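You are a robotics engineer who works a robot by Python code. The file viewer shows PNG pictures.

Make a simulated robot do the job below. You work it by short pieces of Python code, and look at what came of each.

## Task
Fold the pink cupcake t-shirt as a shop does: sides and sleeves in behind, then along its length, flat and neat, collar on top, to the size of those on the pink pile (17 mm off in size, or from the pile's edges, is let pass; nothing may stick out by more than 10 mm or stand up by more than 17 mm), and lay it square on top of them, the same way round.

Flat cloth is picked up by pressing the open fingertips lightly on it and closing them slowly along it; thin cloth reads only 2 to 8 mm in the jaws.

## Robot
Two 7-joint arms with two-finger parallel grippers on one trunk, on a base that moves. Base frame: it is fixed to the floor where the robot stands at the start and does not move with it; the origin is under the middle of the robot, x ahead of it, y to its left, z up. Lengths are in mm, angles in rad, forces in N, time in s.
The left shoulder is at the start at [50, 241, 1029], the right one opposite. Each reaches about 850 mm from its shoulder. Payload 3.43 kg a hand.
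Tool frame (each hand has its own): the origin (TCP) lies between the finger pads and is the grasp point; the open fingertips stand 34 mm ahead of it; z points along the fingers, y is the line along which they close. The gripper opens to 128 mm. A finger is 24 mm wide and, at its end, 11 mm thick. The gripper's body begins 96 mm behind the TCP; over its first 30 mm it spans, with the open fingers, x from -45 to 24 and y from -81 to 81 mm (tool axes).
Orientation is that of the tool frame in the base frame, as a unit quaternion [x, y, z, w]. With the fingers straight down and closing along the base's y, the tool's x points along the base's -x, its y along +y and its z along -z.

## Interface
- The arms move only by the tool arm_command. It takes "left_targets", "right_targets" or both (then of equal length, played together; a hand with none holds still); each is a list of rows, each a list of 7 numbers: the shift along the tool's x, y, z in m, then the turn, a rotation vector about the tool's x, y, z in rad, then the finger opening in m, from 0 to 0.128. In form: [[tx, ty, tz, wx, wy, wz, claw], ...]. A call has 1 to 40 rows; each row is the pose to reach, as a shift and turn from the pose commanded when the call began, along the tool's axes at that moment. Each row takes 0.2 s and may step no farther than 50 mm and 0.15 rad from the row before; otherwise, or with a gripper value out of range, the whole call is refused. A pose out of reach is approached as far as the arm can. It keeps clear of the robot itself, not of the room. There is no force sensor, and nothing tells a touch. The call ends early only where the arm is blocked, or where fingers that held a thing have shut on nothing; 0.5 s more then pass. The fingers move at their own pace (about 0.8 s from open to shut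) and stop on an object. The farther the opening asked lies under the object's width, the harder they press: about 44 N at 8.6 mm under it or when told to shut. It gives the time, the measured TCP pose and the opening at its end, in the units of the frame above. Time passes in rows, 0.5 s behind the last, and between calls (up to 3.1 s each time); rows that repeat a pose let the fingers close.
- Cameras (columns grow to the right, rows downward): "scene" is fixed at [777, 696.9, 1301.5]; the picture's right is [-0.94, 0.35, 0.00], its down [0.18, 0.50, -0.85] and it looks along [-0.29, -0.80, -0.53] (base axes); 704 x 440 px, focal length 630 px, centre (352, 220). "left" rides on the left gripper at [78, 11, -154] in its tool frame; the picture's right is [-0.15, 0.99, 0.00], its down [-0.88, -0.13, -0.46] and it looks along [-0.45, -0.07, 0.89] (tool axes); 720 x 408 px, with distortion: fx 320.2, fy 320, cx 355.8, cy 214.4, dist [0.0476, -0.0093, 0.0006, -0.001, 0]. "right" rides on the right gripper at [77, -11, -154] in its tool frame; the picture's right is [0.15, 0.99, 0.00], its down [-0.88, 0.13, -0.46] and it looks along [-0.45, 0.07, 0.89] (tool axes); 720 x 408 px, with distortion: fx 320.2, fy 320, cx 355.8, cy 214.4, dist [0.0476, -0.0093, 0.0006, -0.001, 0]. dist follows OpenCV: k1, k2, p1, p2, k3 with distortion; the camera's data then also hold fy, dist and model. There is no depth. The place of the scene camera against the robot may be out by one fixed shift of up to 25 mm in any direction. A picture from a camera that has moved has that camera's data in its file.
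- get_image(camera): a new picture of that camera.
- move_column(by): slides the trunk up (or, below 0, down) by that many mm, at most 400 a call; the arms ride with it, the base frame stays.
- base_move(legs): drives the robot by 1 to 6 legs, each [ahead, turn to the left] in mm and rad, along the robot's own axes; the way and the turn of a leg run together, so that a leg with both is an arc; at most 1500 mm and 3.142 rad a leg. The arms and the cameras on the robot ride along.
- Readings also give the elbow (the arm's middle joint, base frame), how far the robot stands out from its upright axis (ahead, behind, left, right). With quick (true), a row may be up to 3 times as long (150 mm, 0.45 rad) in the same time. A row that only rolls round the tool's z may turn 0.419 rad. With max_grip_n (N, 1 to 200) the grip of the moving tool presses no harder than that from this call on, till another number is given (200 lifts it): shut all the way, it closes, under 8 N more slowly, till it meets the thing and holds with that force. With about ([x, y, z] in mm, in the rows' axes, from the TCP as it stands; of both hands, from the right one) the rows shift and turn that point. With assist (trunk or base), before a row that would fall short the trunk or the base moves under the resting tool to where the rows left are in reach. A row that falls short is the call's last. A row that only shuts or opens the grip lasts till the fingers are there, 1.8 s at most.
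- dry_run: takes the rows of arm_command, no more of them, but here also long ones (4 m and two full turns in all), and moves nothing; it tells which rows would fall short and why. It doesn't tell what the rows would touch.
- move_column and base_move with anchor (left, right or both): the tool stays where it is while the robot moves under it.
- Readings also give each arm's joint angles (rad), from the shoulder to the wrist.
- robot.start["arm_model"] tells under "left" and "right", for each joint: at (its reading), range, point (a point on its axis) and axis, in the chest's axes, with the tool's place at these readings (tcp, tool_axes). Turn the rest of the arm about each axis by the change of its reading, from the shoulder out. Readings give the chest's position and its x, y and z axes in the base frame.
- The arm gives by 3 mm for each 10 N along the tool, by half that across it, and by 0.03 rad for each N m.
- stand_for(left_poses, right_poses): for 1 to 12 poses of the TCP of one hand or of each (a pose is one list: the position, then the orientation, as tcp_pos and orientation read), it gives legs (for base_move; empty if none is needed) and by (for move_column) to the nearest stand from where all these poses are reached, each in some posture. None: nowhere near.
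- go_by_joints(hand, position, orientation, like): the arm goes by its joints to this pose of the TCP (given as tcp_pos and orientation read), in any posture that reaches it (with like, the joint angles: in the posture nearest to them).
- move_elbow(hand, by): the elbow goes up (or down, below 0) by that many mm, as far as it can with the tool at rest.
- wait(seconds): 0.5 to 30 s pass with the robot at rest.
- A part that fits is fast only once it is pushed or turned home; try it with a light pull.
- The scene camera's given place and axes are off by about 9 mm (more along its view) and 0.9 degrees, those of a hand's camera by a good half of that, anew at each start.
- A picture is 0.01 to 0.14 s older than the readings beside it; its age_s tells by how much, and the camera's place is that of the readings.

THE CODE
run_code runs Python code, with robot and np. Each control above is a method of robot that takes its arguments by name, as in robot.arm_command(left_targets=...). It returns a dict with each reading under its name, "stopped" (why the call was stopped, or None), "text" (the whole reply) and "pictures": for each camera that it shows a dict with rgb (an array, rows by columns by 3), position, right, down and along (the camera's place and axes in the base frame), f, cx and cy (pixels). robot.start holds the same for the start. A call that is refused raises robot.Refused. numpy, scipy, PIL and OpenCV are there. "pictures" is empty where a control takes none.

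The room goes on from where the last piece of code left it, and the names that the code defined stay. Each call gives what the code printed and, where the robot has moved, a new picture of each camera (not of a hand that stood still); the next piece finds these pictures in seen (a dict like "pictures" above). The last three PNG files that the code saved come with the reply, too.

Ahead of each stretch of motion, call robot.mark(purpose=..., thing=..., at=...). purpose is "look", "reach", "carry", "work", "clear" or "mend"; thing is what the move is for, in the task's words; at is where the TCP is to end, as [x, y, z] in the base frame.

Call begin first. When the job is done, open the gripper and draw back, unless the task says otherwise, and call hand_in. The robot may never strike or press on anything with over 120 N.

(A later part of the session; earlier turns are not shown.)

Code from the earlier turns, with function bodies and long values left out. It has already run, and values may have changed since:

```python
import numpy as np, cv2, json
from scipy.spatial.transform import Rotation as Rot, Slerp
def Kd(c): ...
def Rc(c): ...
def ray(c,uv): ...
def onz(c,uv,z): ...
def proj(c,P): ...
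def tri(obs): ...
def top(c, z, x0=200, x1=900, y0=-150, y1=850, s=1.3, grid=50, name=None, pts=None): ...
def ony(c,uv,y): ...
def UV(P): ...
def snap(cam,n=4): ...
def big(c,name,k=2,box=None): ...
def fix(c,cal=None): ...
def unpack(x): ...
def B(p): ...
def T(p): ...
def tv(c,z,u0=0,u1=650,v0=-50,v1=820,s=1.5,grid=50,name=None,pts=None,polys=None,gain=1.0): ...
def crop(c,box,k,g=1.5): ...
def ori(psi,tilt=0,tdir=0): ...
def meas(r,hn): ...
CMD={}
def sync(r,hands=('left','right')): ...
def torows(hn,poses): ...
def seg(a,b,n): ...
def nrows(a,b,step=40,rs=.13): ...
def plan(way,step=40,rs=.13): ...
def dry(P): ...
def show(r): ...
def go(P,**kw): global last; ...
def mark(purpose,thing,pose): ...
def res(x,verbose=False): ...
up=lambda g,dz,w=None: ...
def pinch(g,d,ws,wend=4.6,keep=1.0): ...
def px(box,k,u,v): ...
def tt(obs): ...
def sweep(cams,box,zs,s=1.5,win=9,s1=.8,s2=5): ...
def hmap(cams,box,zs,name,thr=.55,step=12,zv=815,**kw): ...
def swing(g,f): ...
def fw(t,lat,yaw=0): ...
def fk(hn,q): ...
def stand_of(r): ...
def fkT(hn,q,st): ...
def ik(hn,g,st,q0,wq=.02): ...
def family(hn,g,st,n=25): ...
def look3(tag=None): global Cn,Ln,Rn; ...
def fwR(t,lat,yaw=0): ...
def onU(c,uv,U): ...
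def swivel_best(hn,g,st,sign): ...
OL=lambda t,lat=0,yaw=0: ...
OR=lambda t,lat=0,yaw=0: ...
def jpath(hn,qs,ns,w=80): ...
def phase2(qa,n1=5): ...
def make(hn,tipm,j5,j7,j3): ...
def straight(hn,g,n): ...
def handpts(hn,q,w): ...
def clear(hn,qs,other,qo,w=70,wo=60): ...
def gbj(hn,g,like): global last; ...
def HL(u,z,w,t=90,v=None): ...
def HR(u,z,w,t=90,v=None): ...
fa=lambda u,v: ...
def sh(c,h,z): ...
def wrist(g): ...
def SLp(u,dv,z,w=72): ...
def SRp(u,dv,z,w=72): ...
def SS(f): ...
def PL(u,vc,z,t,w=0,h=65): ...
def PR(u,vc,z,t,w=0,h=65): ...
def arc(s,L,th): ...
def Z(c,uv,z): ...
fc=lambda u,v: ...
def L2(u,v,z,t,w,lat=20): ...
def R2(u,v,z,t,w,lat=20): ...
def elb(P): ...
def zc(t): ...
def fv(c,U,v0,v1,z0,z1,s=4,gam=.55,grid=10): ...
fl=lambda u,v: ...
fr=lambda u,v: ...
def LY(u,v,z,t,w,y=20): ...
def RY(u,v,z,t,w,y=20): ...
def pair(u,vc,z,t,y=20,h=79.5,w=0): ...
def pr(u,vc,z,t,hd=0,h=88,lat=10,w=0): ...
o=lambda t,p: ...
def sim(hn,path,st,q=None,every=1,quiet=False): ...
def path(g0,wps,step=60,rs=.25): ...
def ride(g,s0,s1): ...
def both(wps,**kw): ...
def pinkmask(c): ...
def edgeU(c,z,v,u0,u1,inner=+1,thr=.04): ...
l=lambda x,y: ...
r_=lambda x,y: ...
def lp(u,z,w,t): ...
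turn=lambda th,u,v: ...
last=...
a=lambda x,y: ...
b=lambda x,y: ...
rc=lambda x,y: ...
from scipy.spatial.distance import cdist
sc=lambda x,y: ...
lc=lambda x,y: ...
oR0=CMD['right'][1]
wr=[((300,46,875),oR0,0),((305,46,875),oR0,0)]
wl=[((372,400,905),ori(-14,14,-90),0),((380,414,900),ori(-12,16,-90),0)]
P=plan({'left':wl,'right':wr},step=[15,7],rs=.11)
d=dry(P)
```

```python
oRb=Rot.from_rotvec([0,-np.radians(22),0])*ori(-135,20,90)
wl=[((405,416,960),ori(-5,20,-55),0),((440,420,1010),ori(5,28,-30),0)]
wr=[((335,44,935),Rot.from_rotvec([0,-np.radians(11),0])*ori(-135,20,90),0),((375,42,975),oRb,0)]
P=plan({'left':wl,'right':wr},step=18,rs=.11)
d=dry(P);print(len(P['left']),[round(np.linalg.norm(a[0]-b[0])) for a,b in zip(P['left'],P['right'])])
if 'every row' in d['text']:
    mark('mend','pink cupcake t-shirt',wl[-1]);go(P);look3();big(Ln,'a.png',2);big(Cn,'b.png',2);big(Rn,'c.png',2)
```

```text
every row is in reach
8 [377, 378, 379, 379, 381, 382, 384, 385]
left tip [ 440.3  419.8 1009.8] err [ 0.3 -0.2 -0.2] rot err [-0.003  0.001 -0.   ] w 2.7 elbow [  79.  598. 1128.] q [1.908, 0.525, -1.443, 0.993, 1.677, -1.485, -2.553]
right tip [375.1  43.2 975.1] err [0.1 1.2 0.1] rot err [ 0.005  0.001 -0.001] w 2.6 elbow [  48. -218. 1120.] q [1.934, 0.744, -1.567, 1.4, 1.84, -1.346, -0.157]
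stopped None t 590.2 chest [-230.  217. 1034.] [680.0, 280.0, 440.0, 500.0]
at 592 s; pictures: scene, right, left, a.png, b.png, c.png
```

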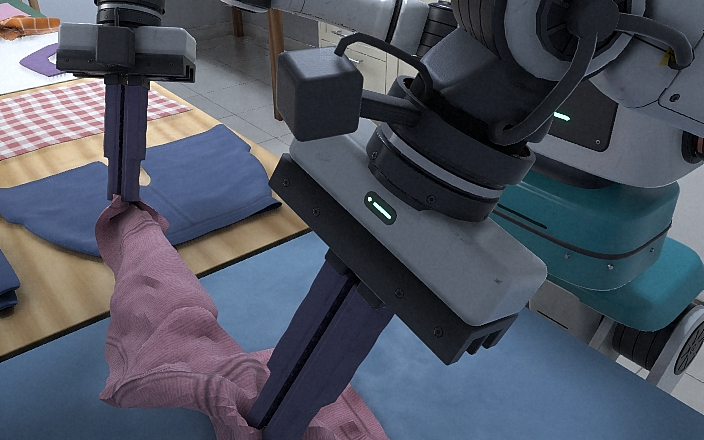

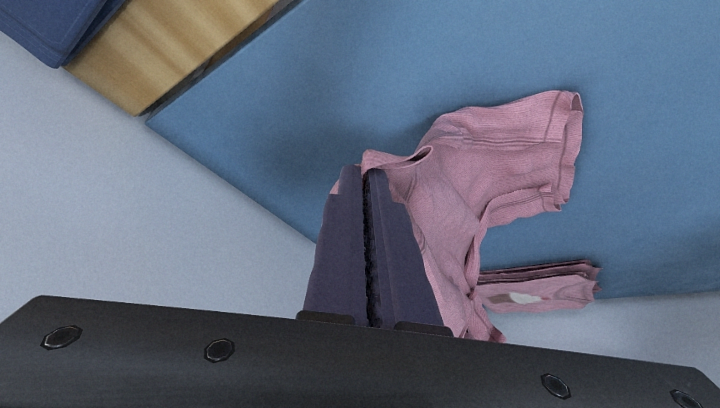

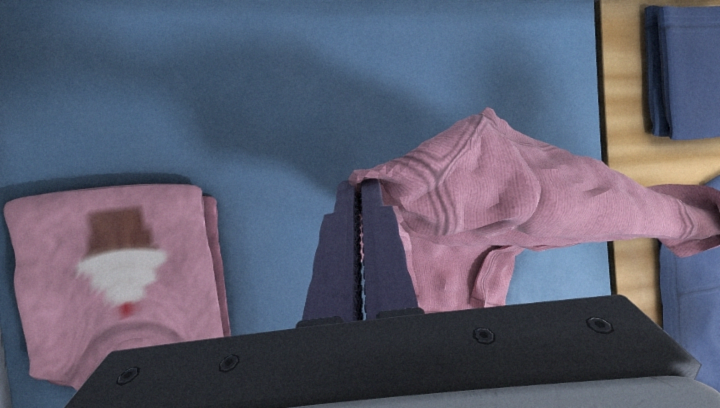

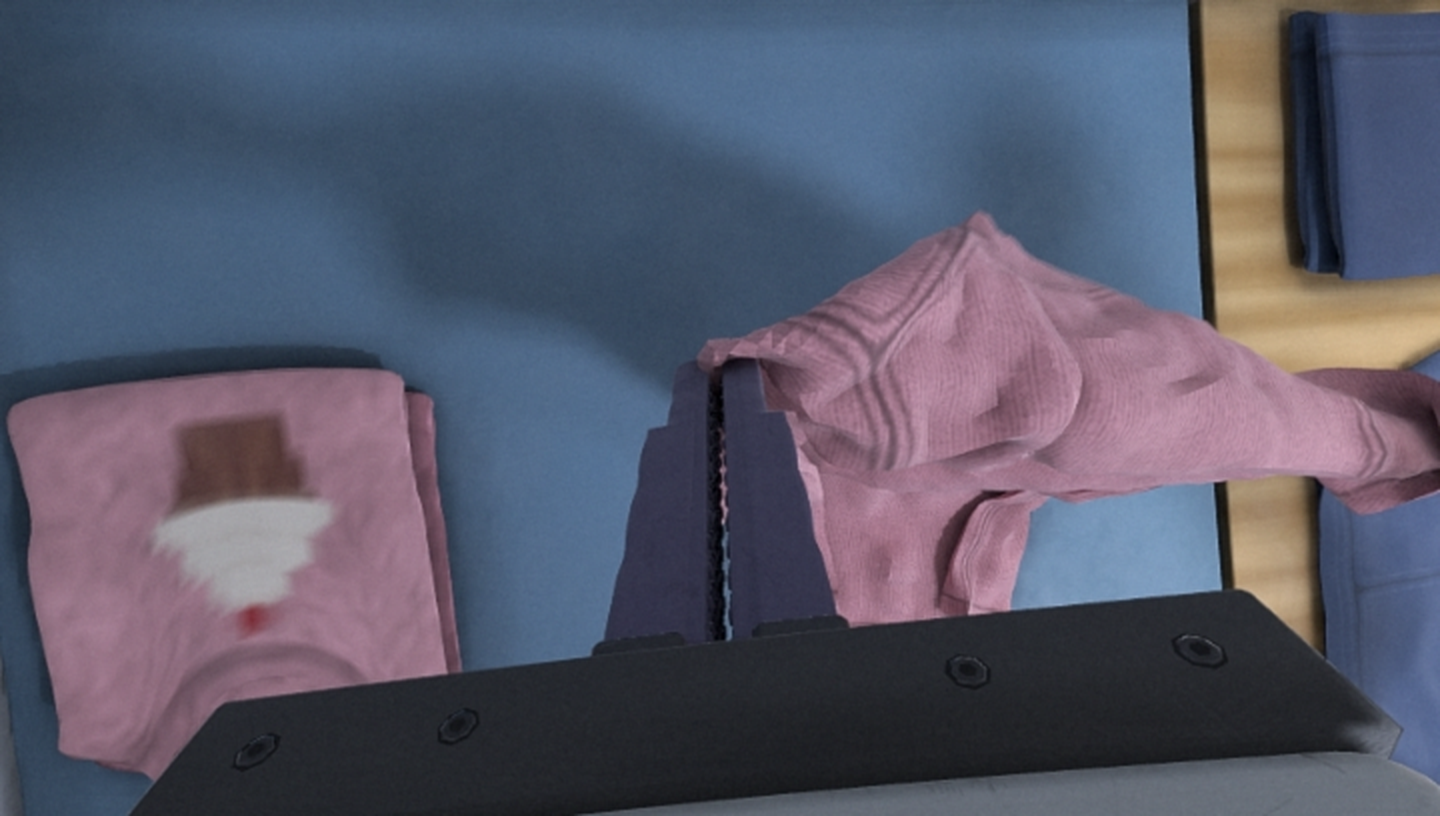

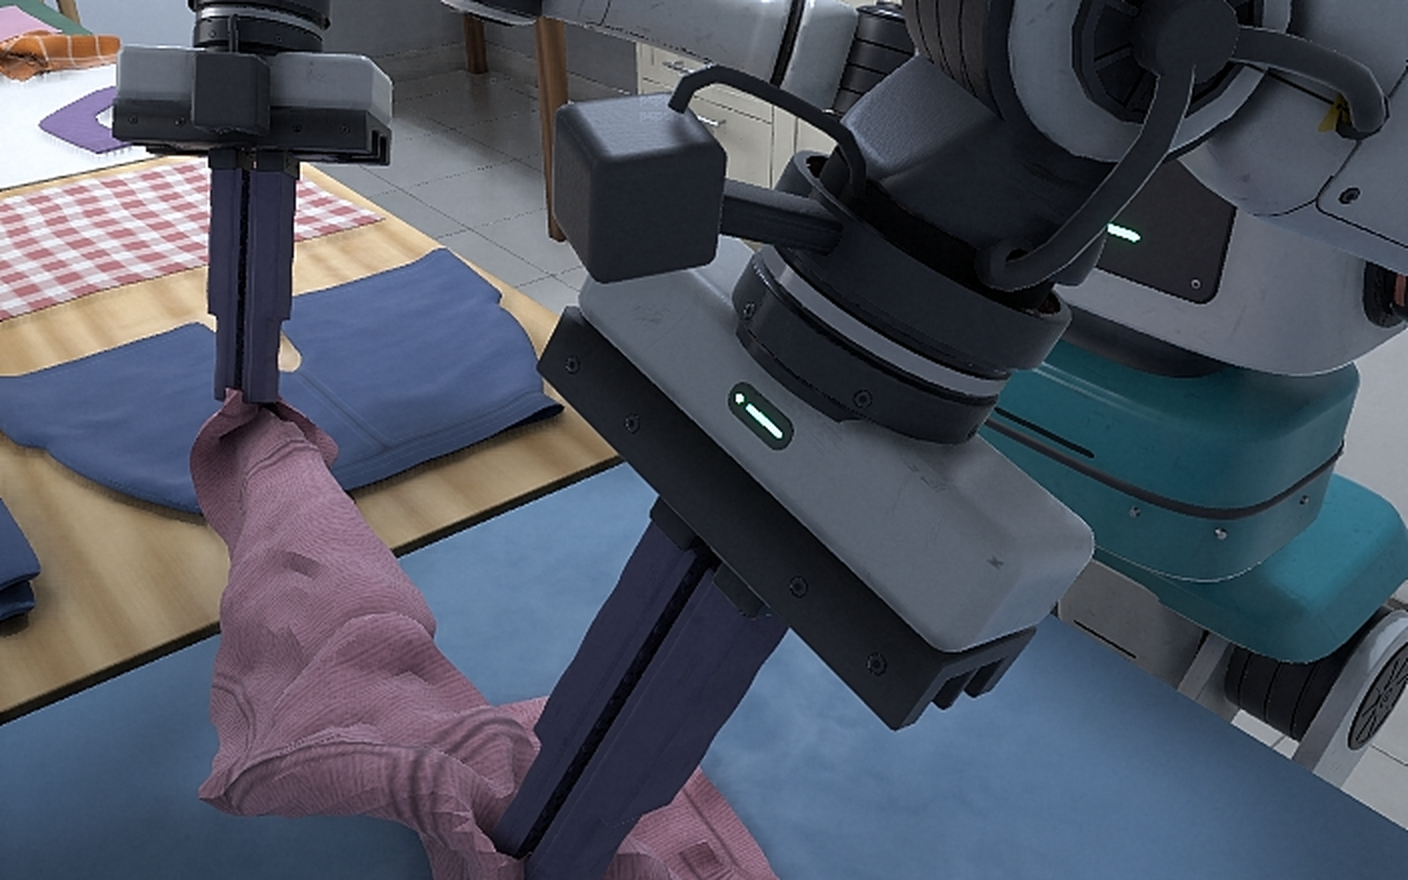

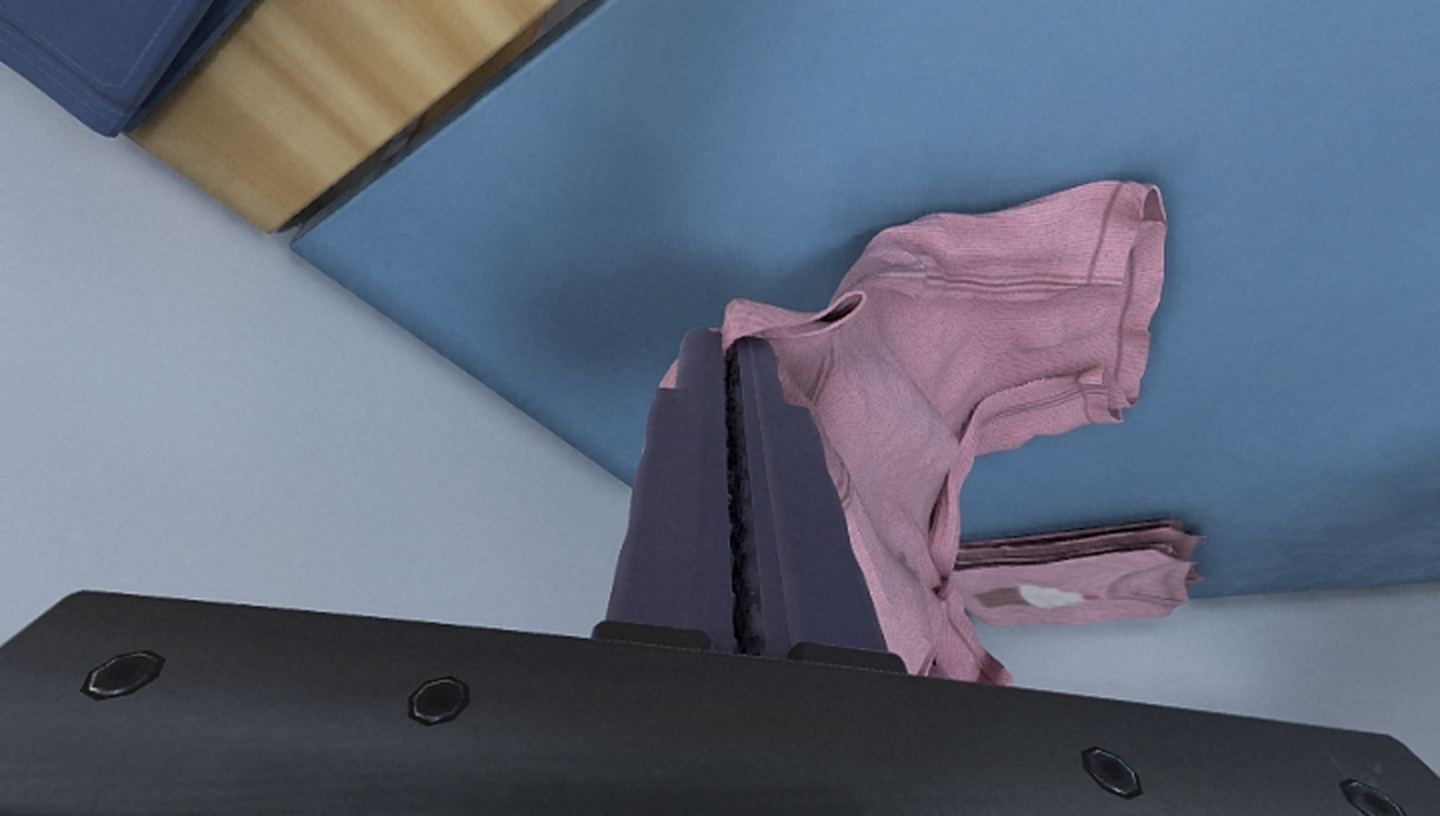

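```python
big(Rn,'a.png',5,(370,80,620,350));big(Ln,'b.png',5,(340,90,640,320));big(Cn,'c.png',4,(70,180,400,440))
```

```text
at 592 s; pictures: a.png, b.png, c.png
```

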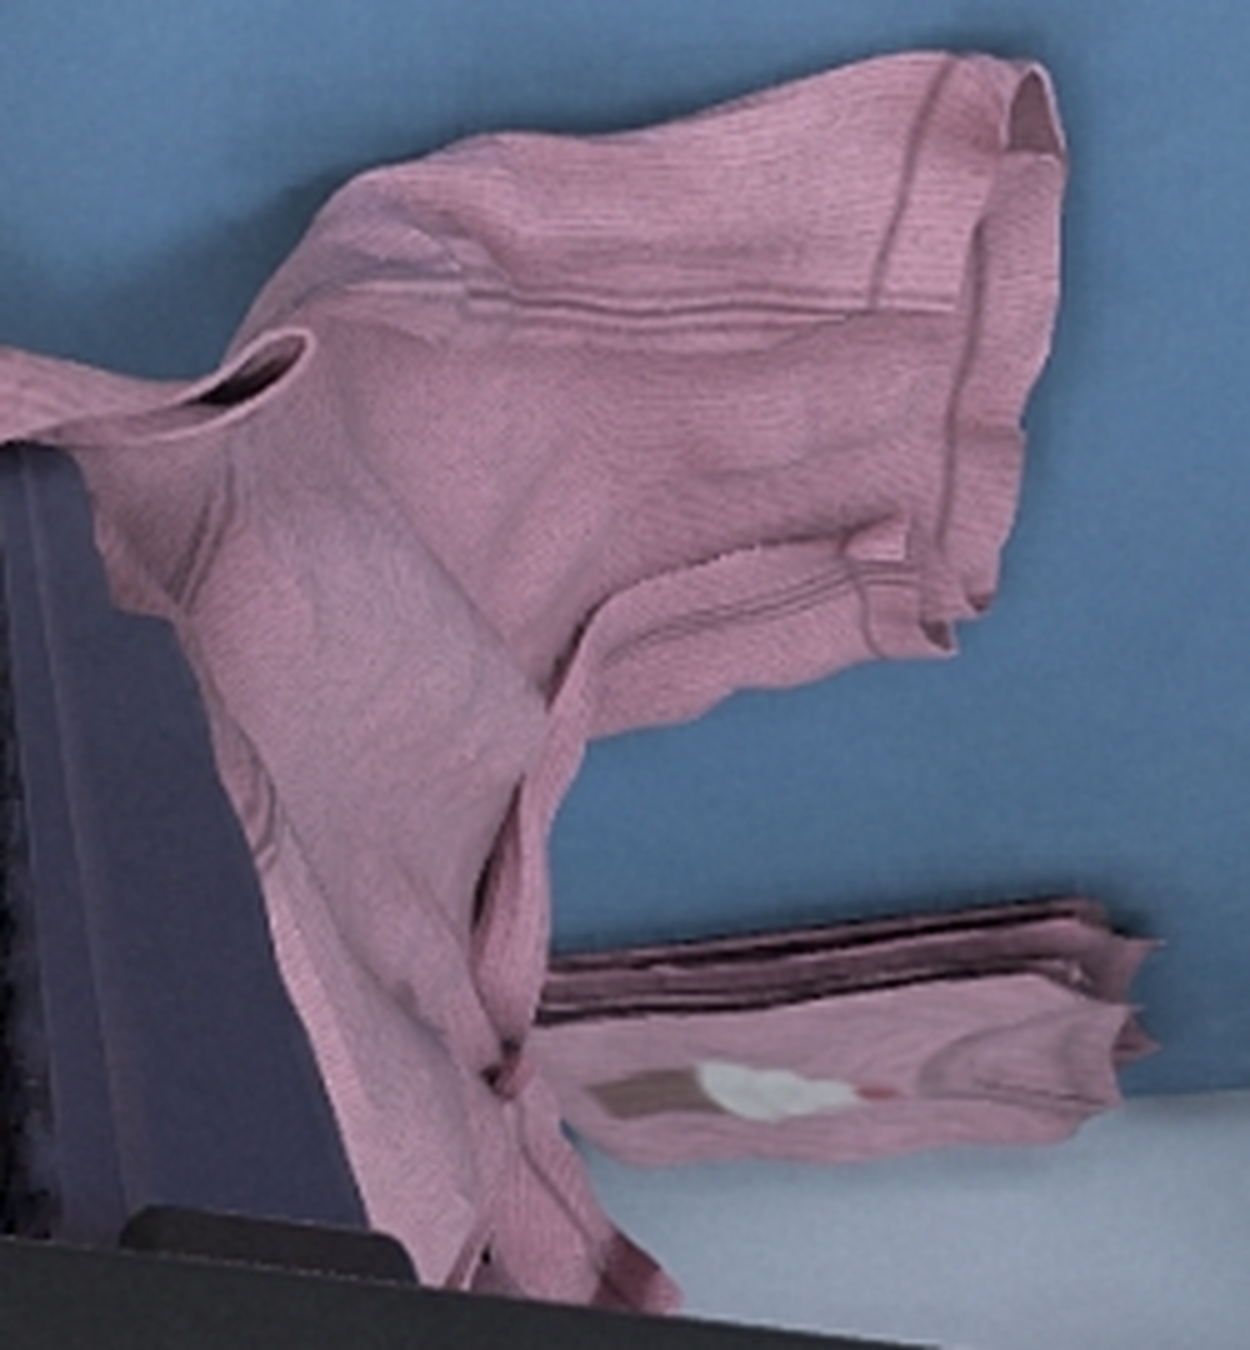

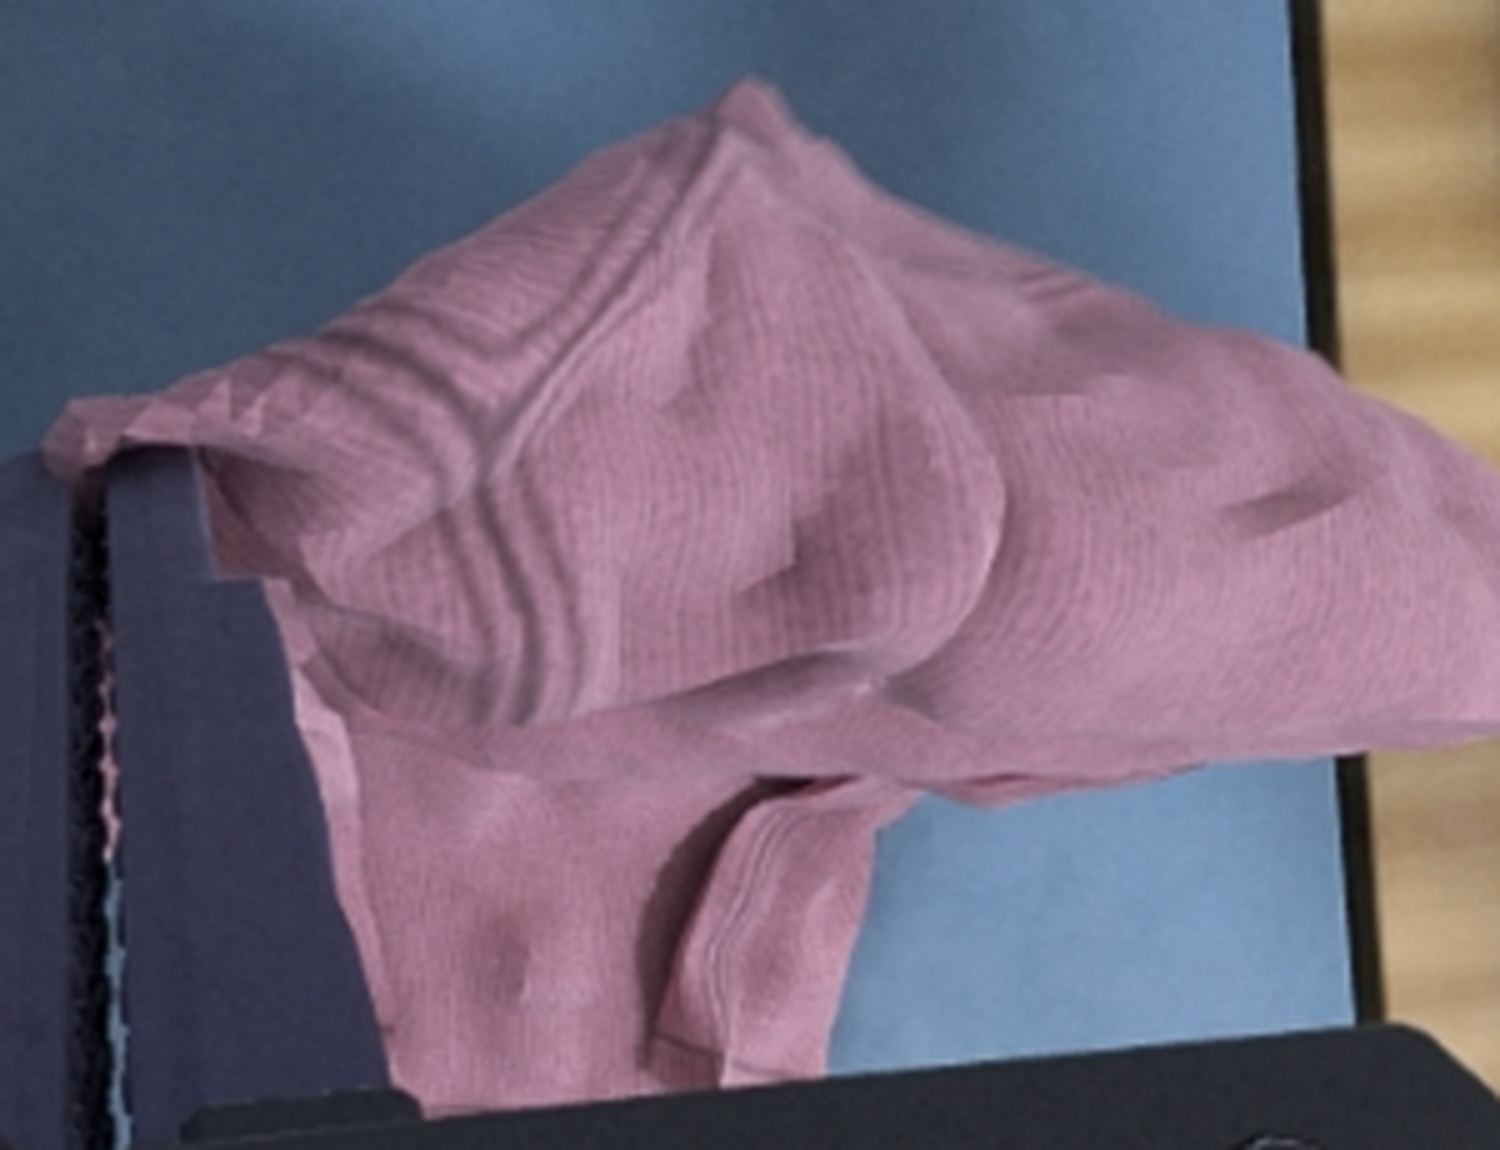

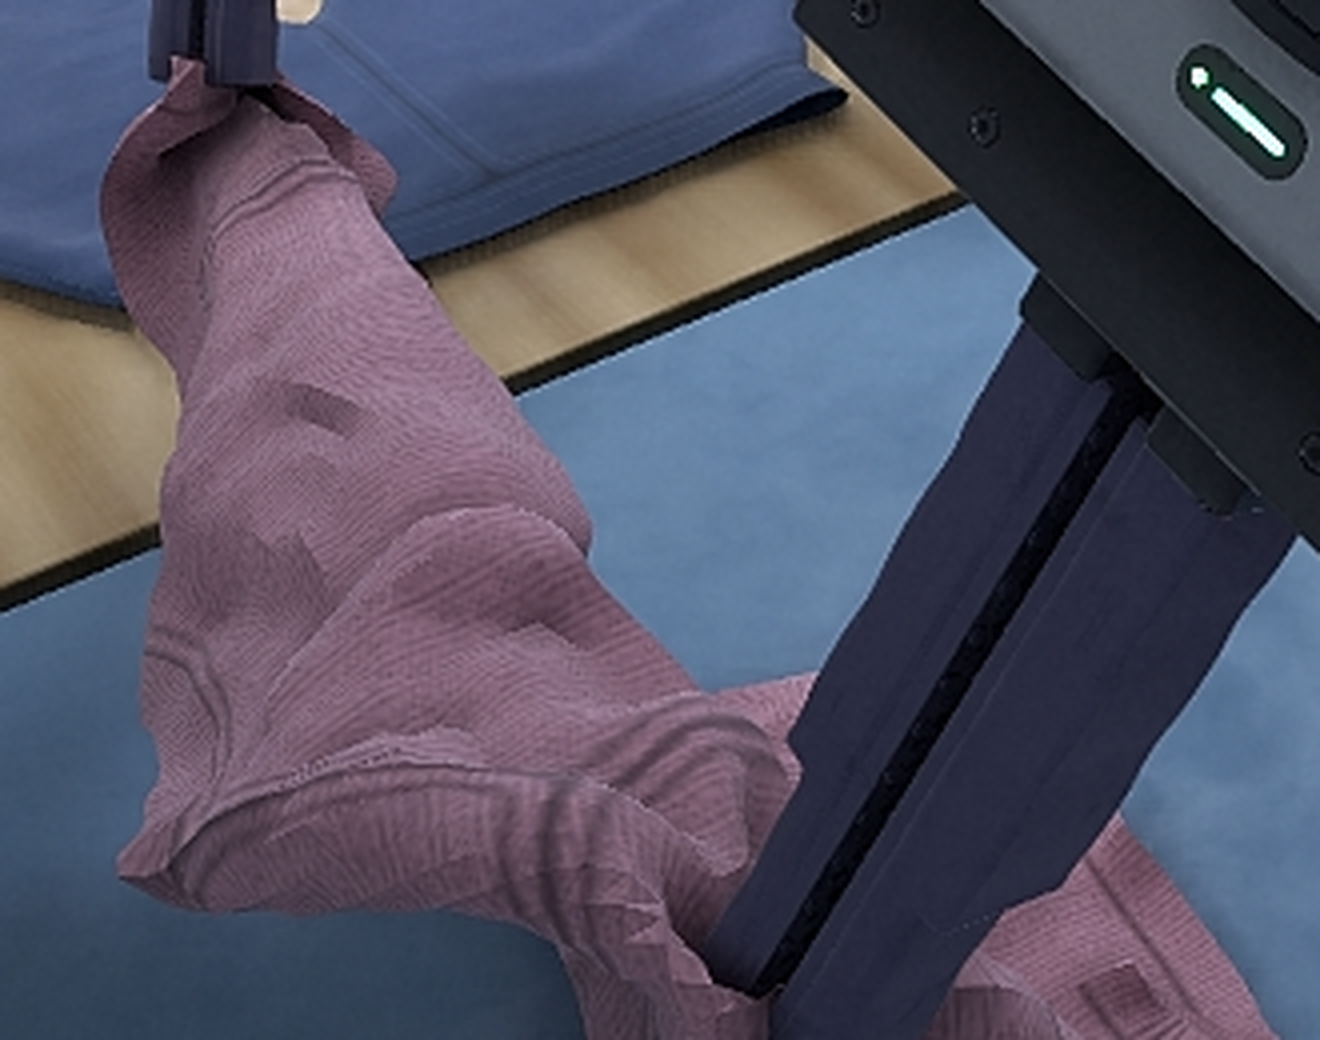

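```python
rY=lambda a:Rot.from_rotvec([0,-np.radians(a),0])
wl=[((515,420,945),ori(8,38,-15),0),((505,420,900),ori(6,36,-18),0),((465,420,850),ori(0,28,-30),0),((425,420,826),ori(-5,22,-50),0)]
wr=[((445,42,925),rY(28)*ori(-135,20,90),0),((435,42,890),rY(26)*ori(-135,20,90),0),((392,42,848),rY(16)*ori(-135,24,90),0),((350,42,826),rY(6)*ori(-135,28,90),0)]
P=plan({'left':wl,'right':wr},step=18,rs=.11)
d=dry(P);print(len(P['left']),[round(np.linalg.norm(a[0]-b[0])) for a,b in zip(P['left'],P['right'])]);elb(P)
if 'every row' in d['text']:
    mark('mend','pink cupcake t-shirt',wl[-1]);go(P);look3();big(Ln,'a.png',2);big(Cn,'b.png',2);big(Rn,'c.png',2)
```

```text
every row is in reach
16 [385, 385, 385, 385, 385, 385, 385, 385, 385, 385, 385, 385, 385, 385, 385, 385]
[(599, 553), (599, 552), (599, 550), (598, 550), (596, 550), (594, 550), (598, 547), (602, 545), (605, 542), (608, 541), (610, 540), (613, 540), (614, 540), (616, 541), (616, 543), (617, 545)]
left tip [424.5 419.9 825.5] err [-0.5 -0.1 -0.5] rot err [ 0.    -0.001 -0.004] w 2.7 elbow [  86.  617. 1045.] q [1.616, 0.595, -1.499, 1.075, 1.71, -1.319, -2.766]
right tip [350.5  42.9 826.2] err [0.5 0.9 0.2] rot err [-0.001 -0.    -0.002] w 2.6 elbow [  59. -222. 1053.] q [1.665, 0.761, -1.623, 1.304, 2.011, -1.271, -0.316]
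stopped None t 595.3 chest [-230.  217. 1032.] [700.0, 280.0, 460.0, 500.0]
at 596 s; pictures: scene, right, left, a.png, b.png, c.png
```

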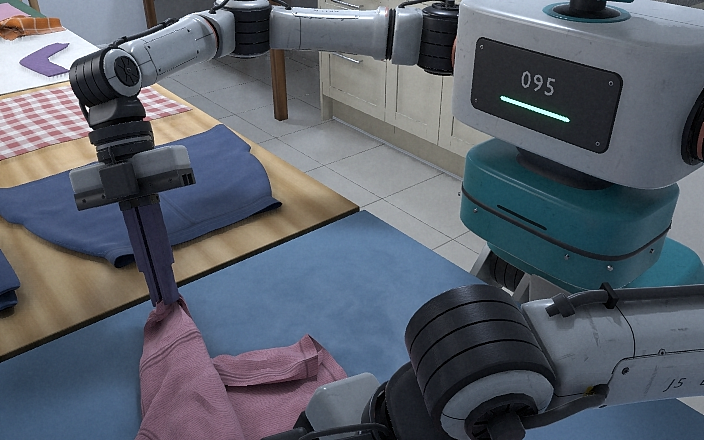

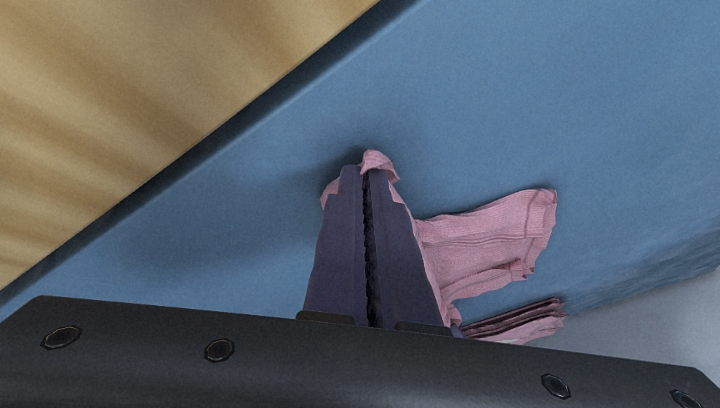

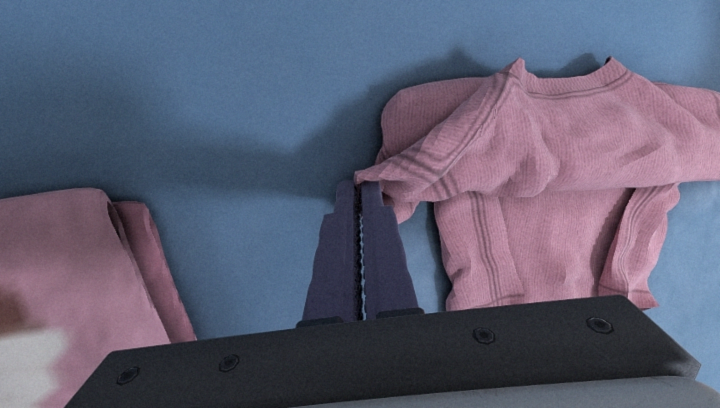

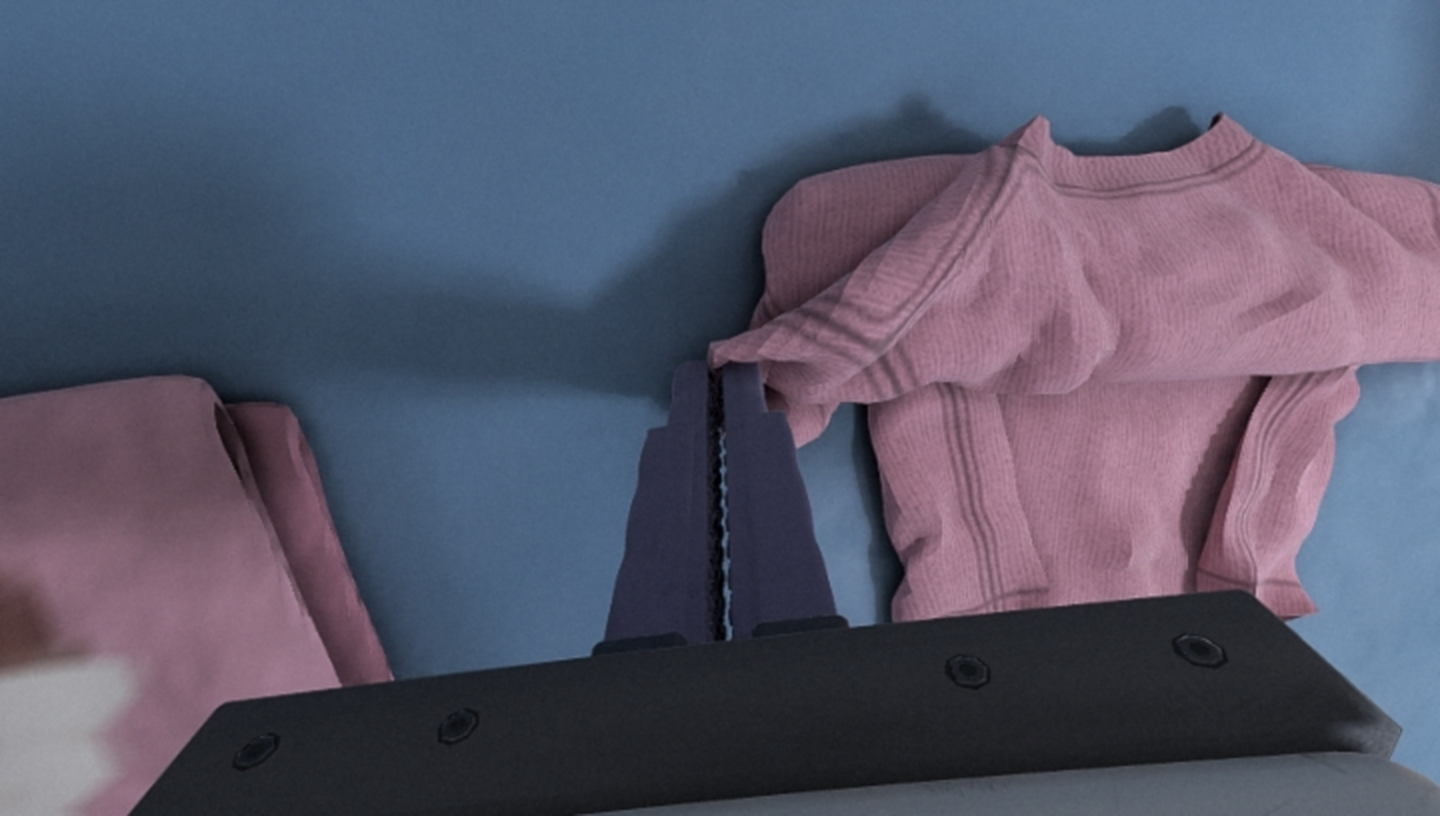

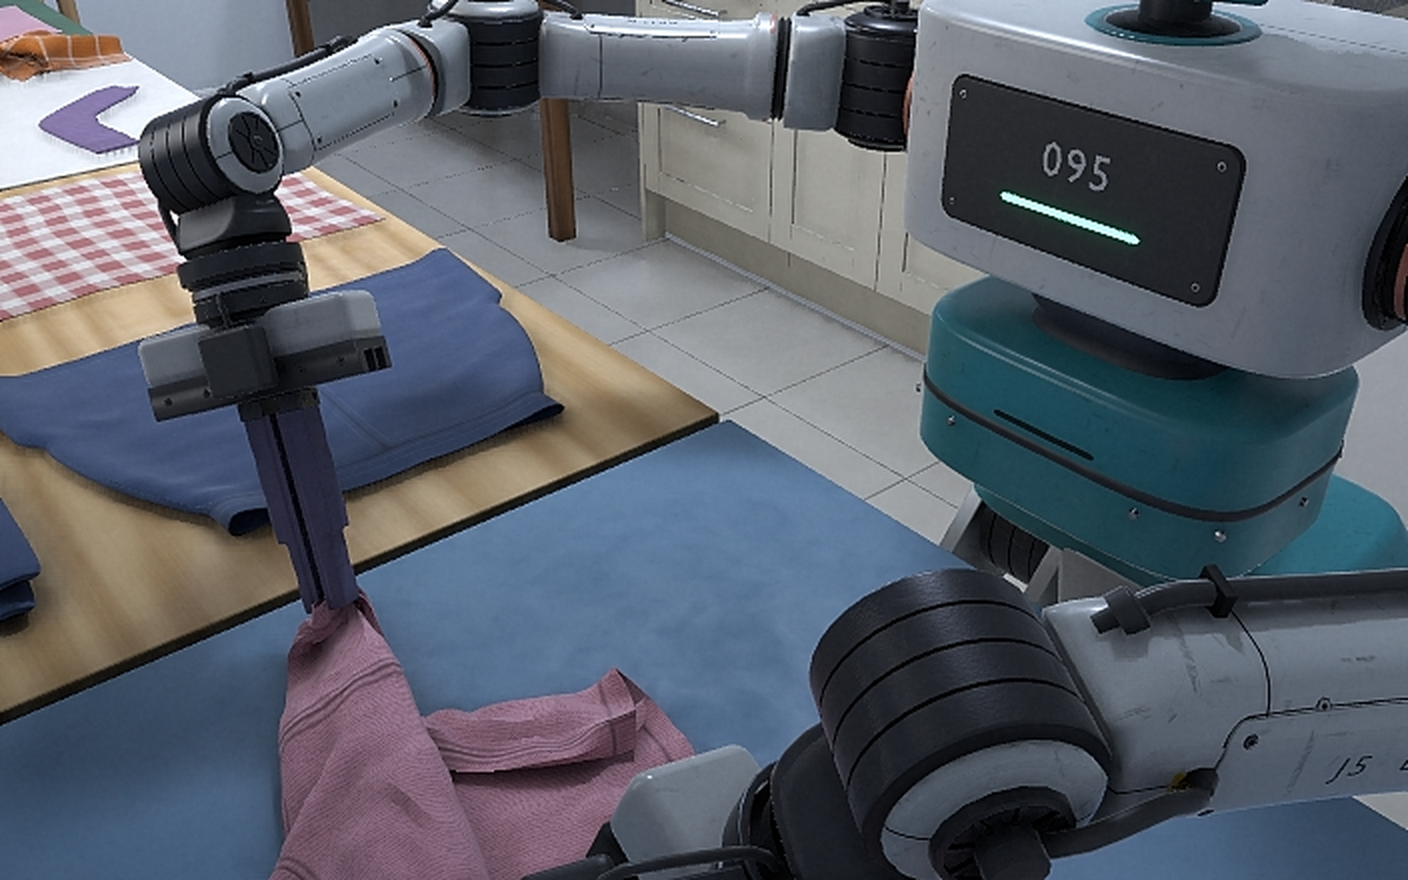

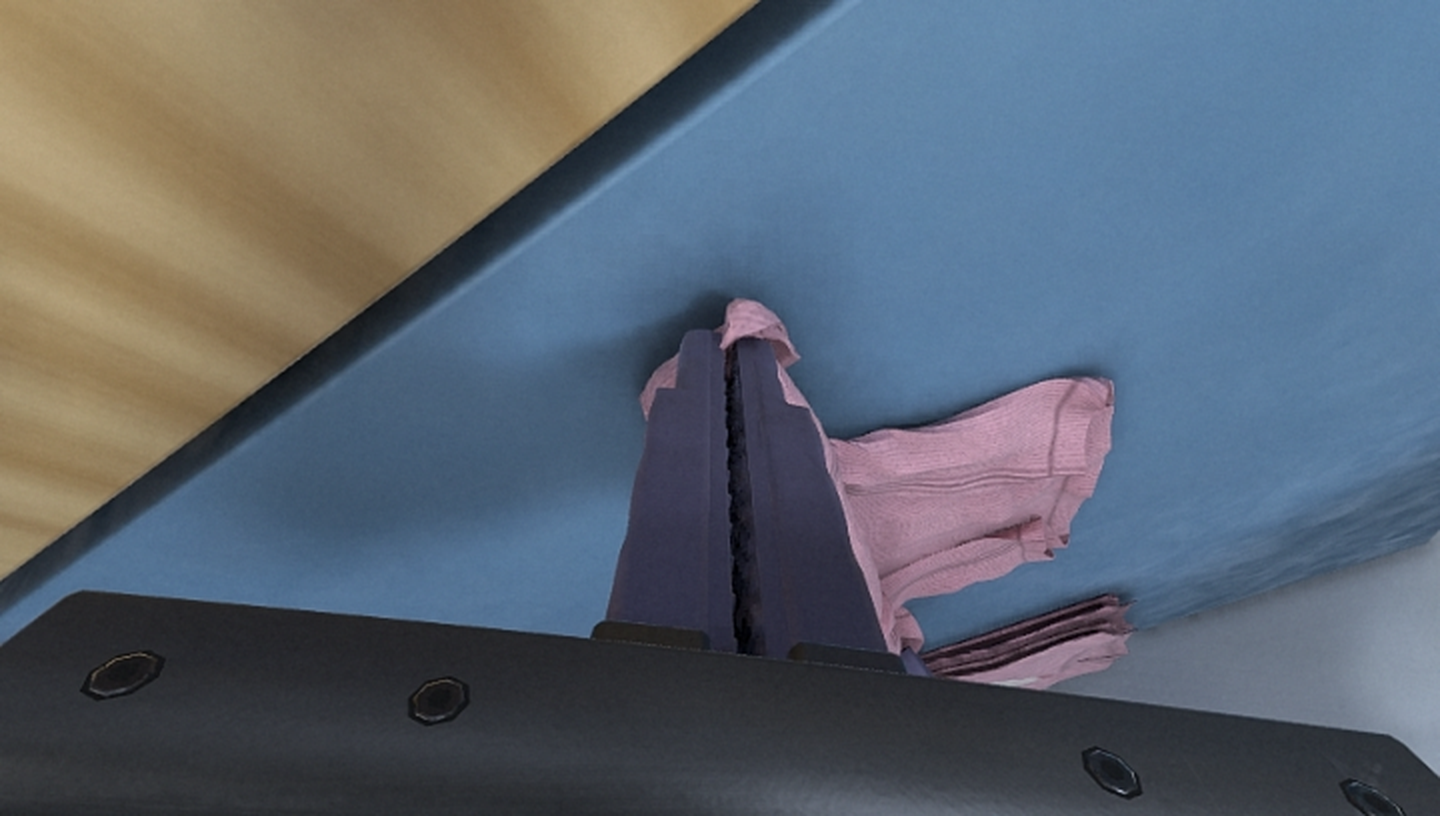

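```python
tv(Ln,812,150,550,20,480,s=2.2,name='a.png');tv(Rn,812,150,420,120,420,s=3.3,grid=20,name='b.png');big(Rn,'c.png',7,(410,170,580,330))
```

```text
at 596 s; pictures: a.png, b.png, c.png
```

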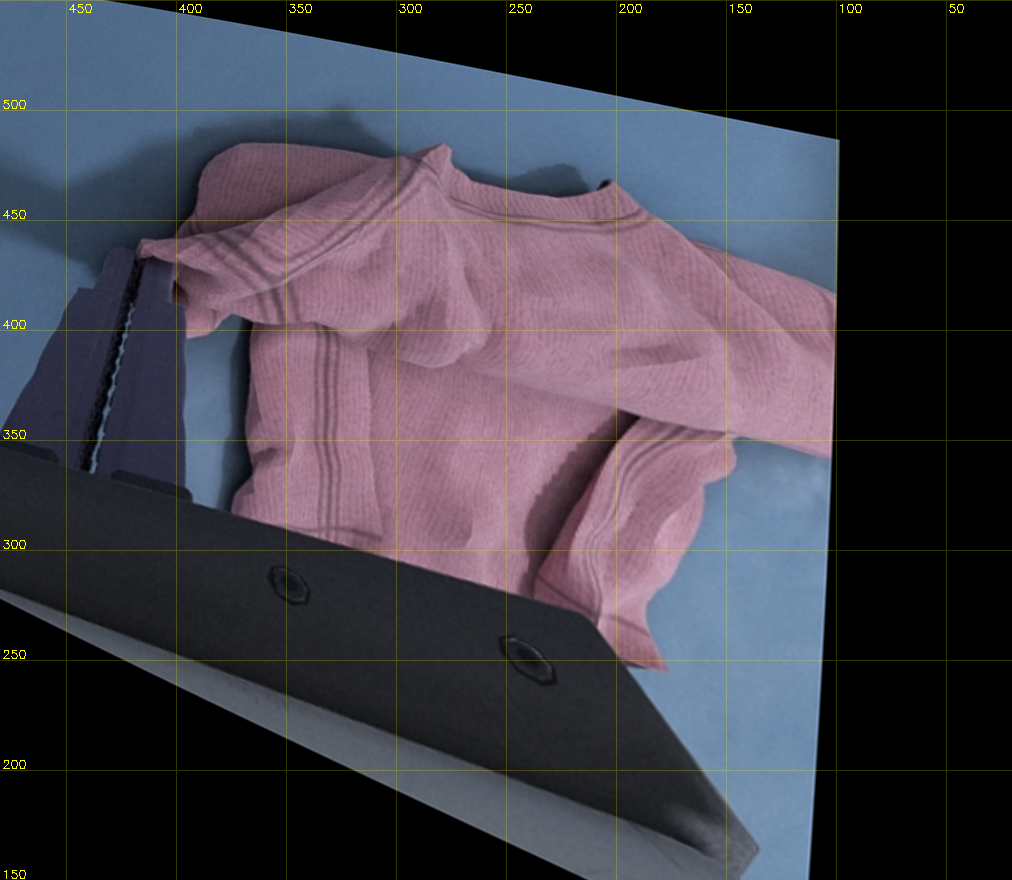

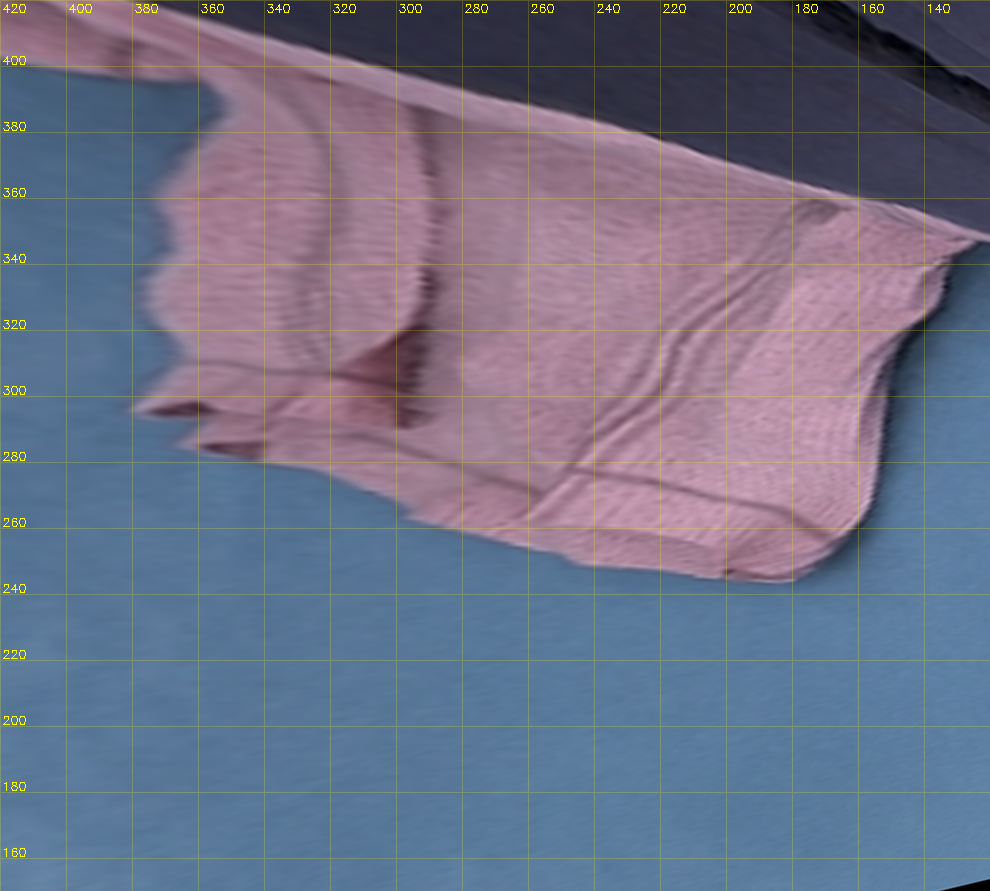

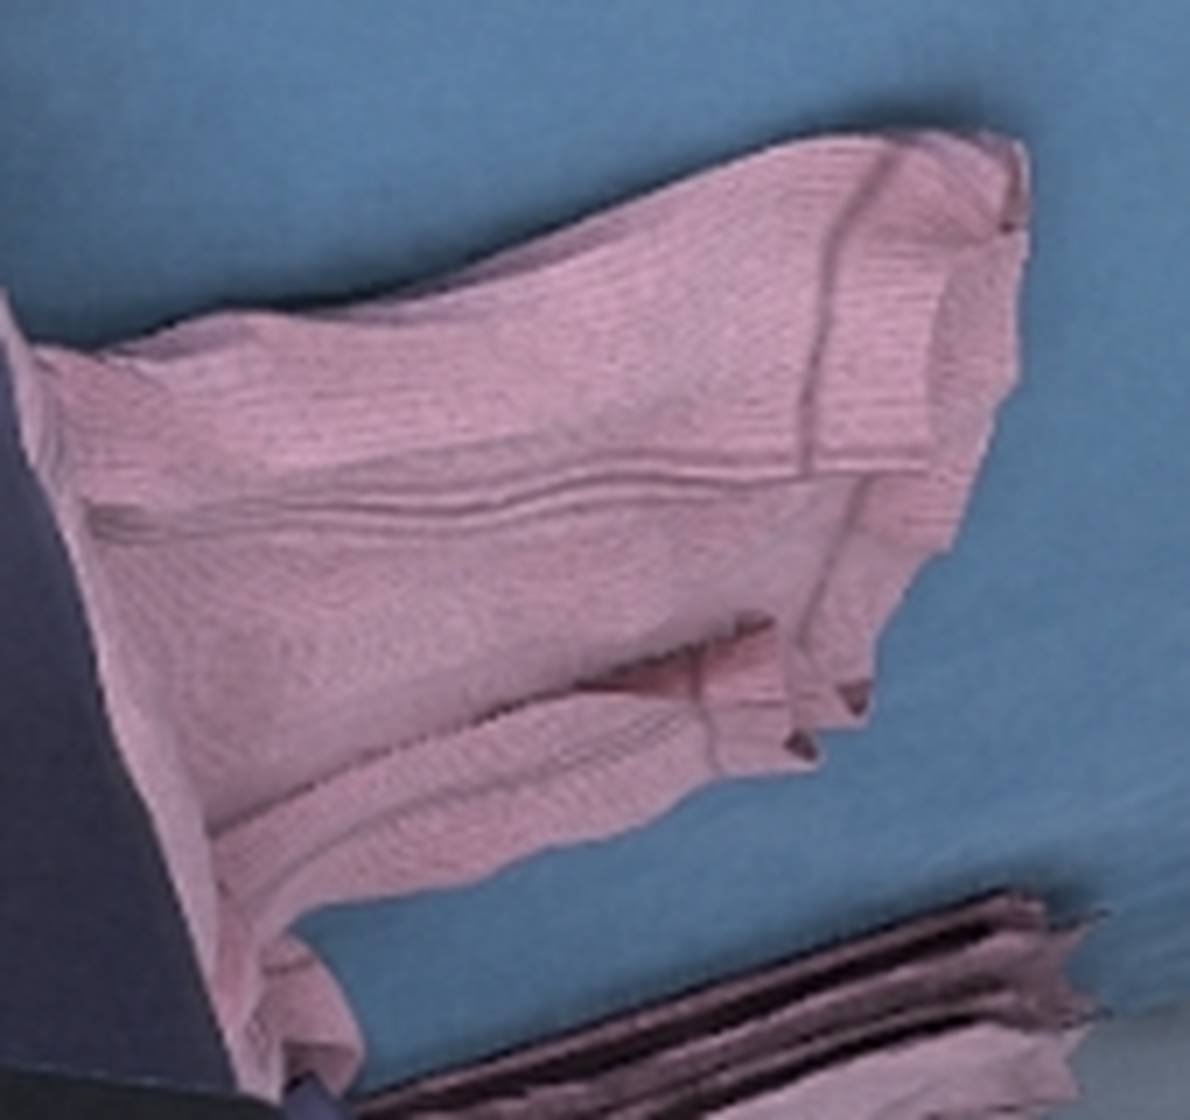

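```python
g=CMD['right']
oH=ori(180,16,25)
pre=((292,312,858),oH,34)
P=plan({'right':[((346,40,815),g[1],0),((346,39,814),g[1],24),((346,38,814),g[1],30),((335,45,865),ori(-145,22,75),34),((290,180,895),ori(-168,17,40),34),pre]},step=[15,15,15,30,45,40],rs=.12)
d=dry(P);q=sim('right',P['right'],stand_of(last),quiet=True);st=stand_of(last)
print(len(P['right']),cdist(handpts('right',q,34),handpts('left',np.array(last['left_joint angles']),4)).min(),q.round(2))
if 'every row' in d['text']:
    mark('mend','left hem corner of the pink cupcake t-shirt',pre);go(P);look3();big(Ln,'a.png',2);big(Cn,'b.png',2);big(Rn,'c.png',2)
```

```text
every row is in reach
13 56.66609935029465 [ 1.94 -0.02 -1.79  1.28  1.78 -1.28  1.29]
left tip [425.  420.4 825.9] err [-0.   0.4 -0.1] rot err [ 0.002 -0.001 -0.001] w 2.7 elbow [  86.  617. 1047.] q [1.614, 0.593, -1.501, 1.073, 1.707, -1.318, -2.766]
right tip [292.  312.3 858.3] err [-0.   0.3  0.3] rot err [-0.002 -0.003  0.002] w 34.5 elbow [ 113.    2. 1135.] q [1.918, -0.017, -1.765, 1.283, 1.747, -1.302, 1.29]
stopped None t 599.4 chest [-230.  217. 1034.] [700.0, 280.0, 460.0, 290.0]
at 599 s; pictures: scene, right, a.png, b.png, c.png
```

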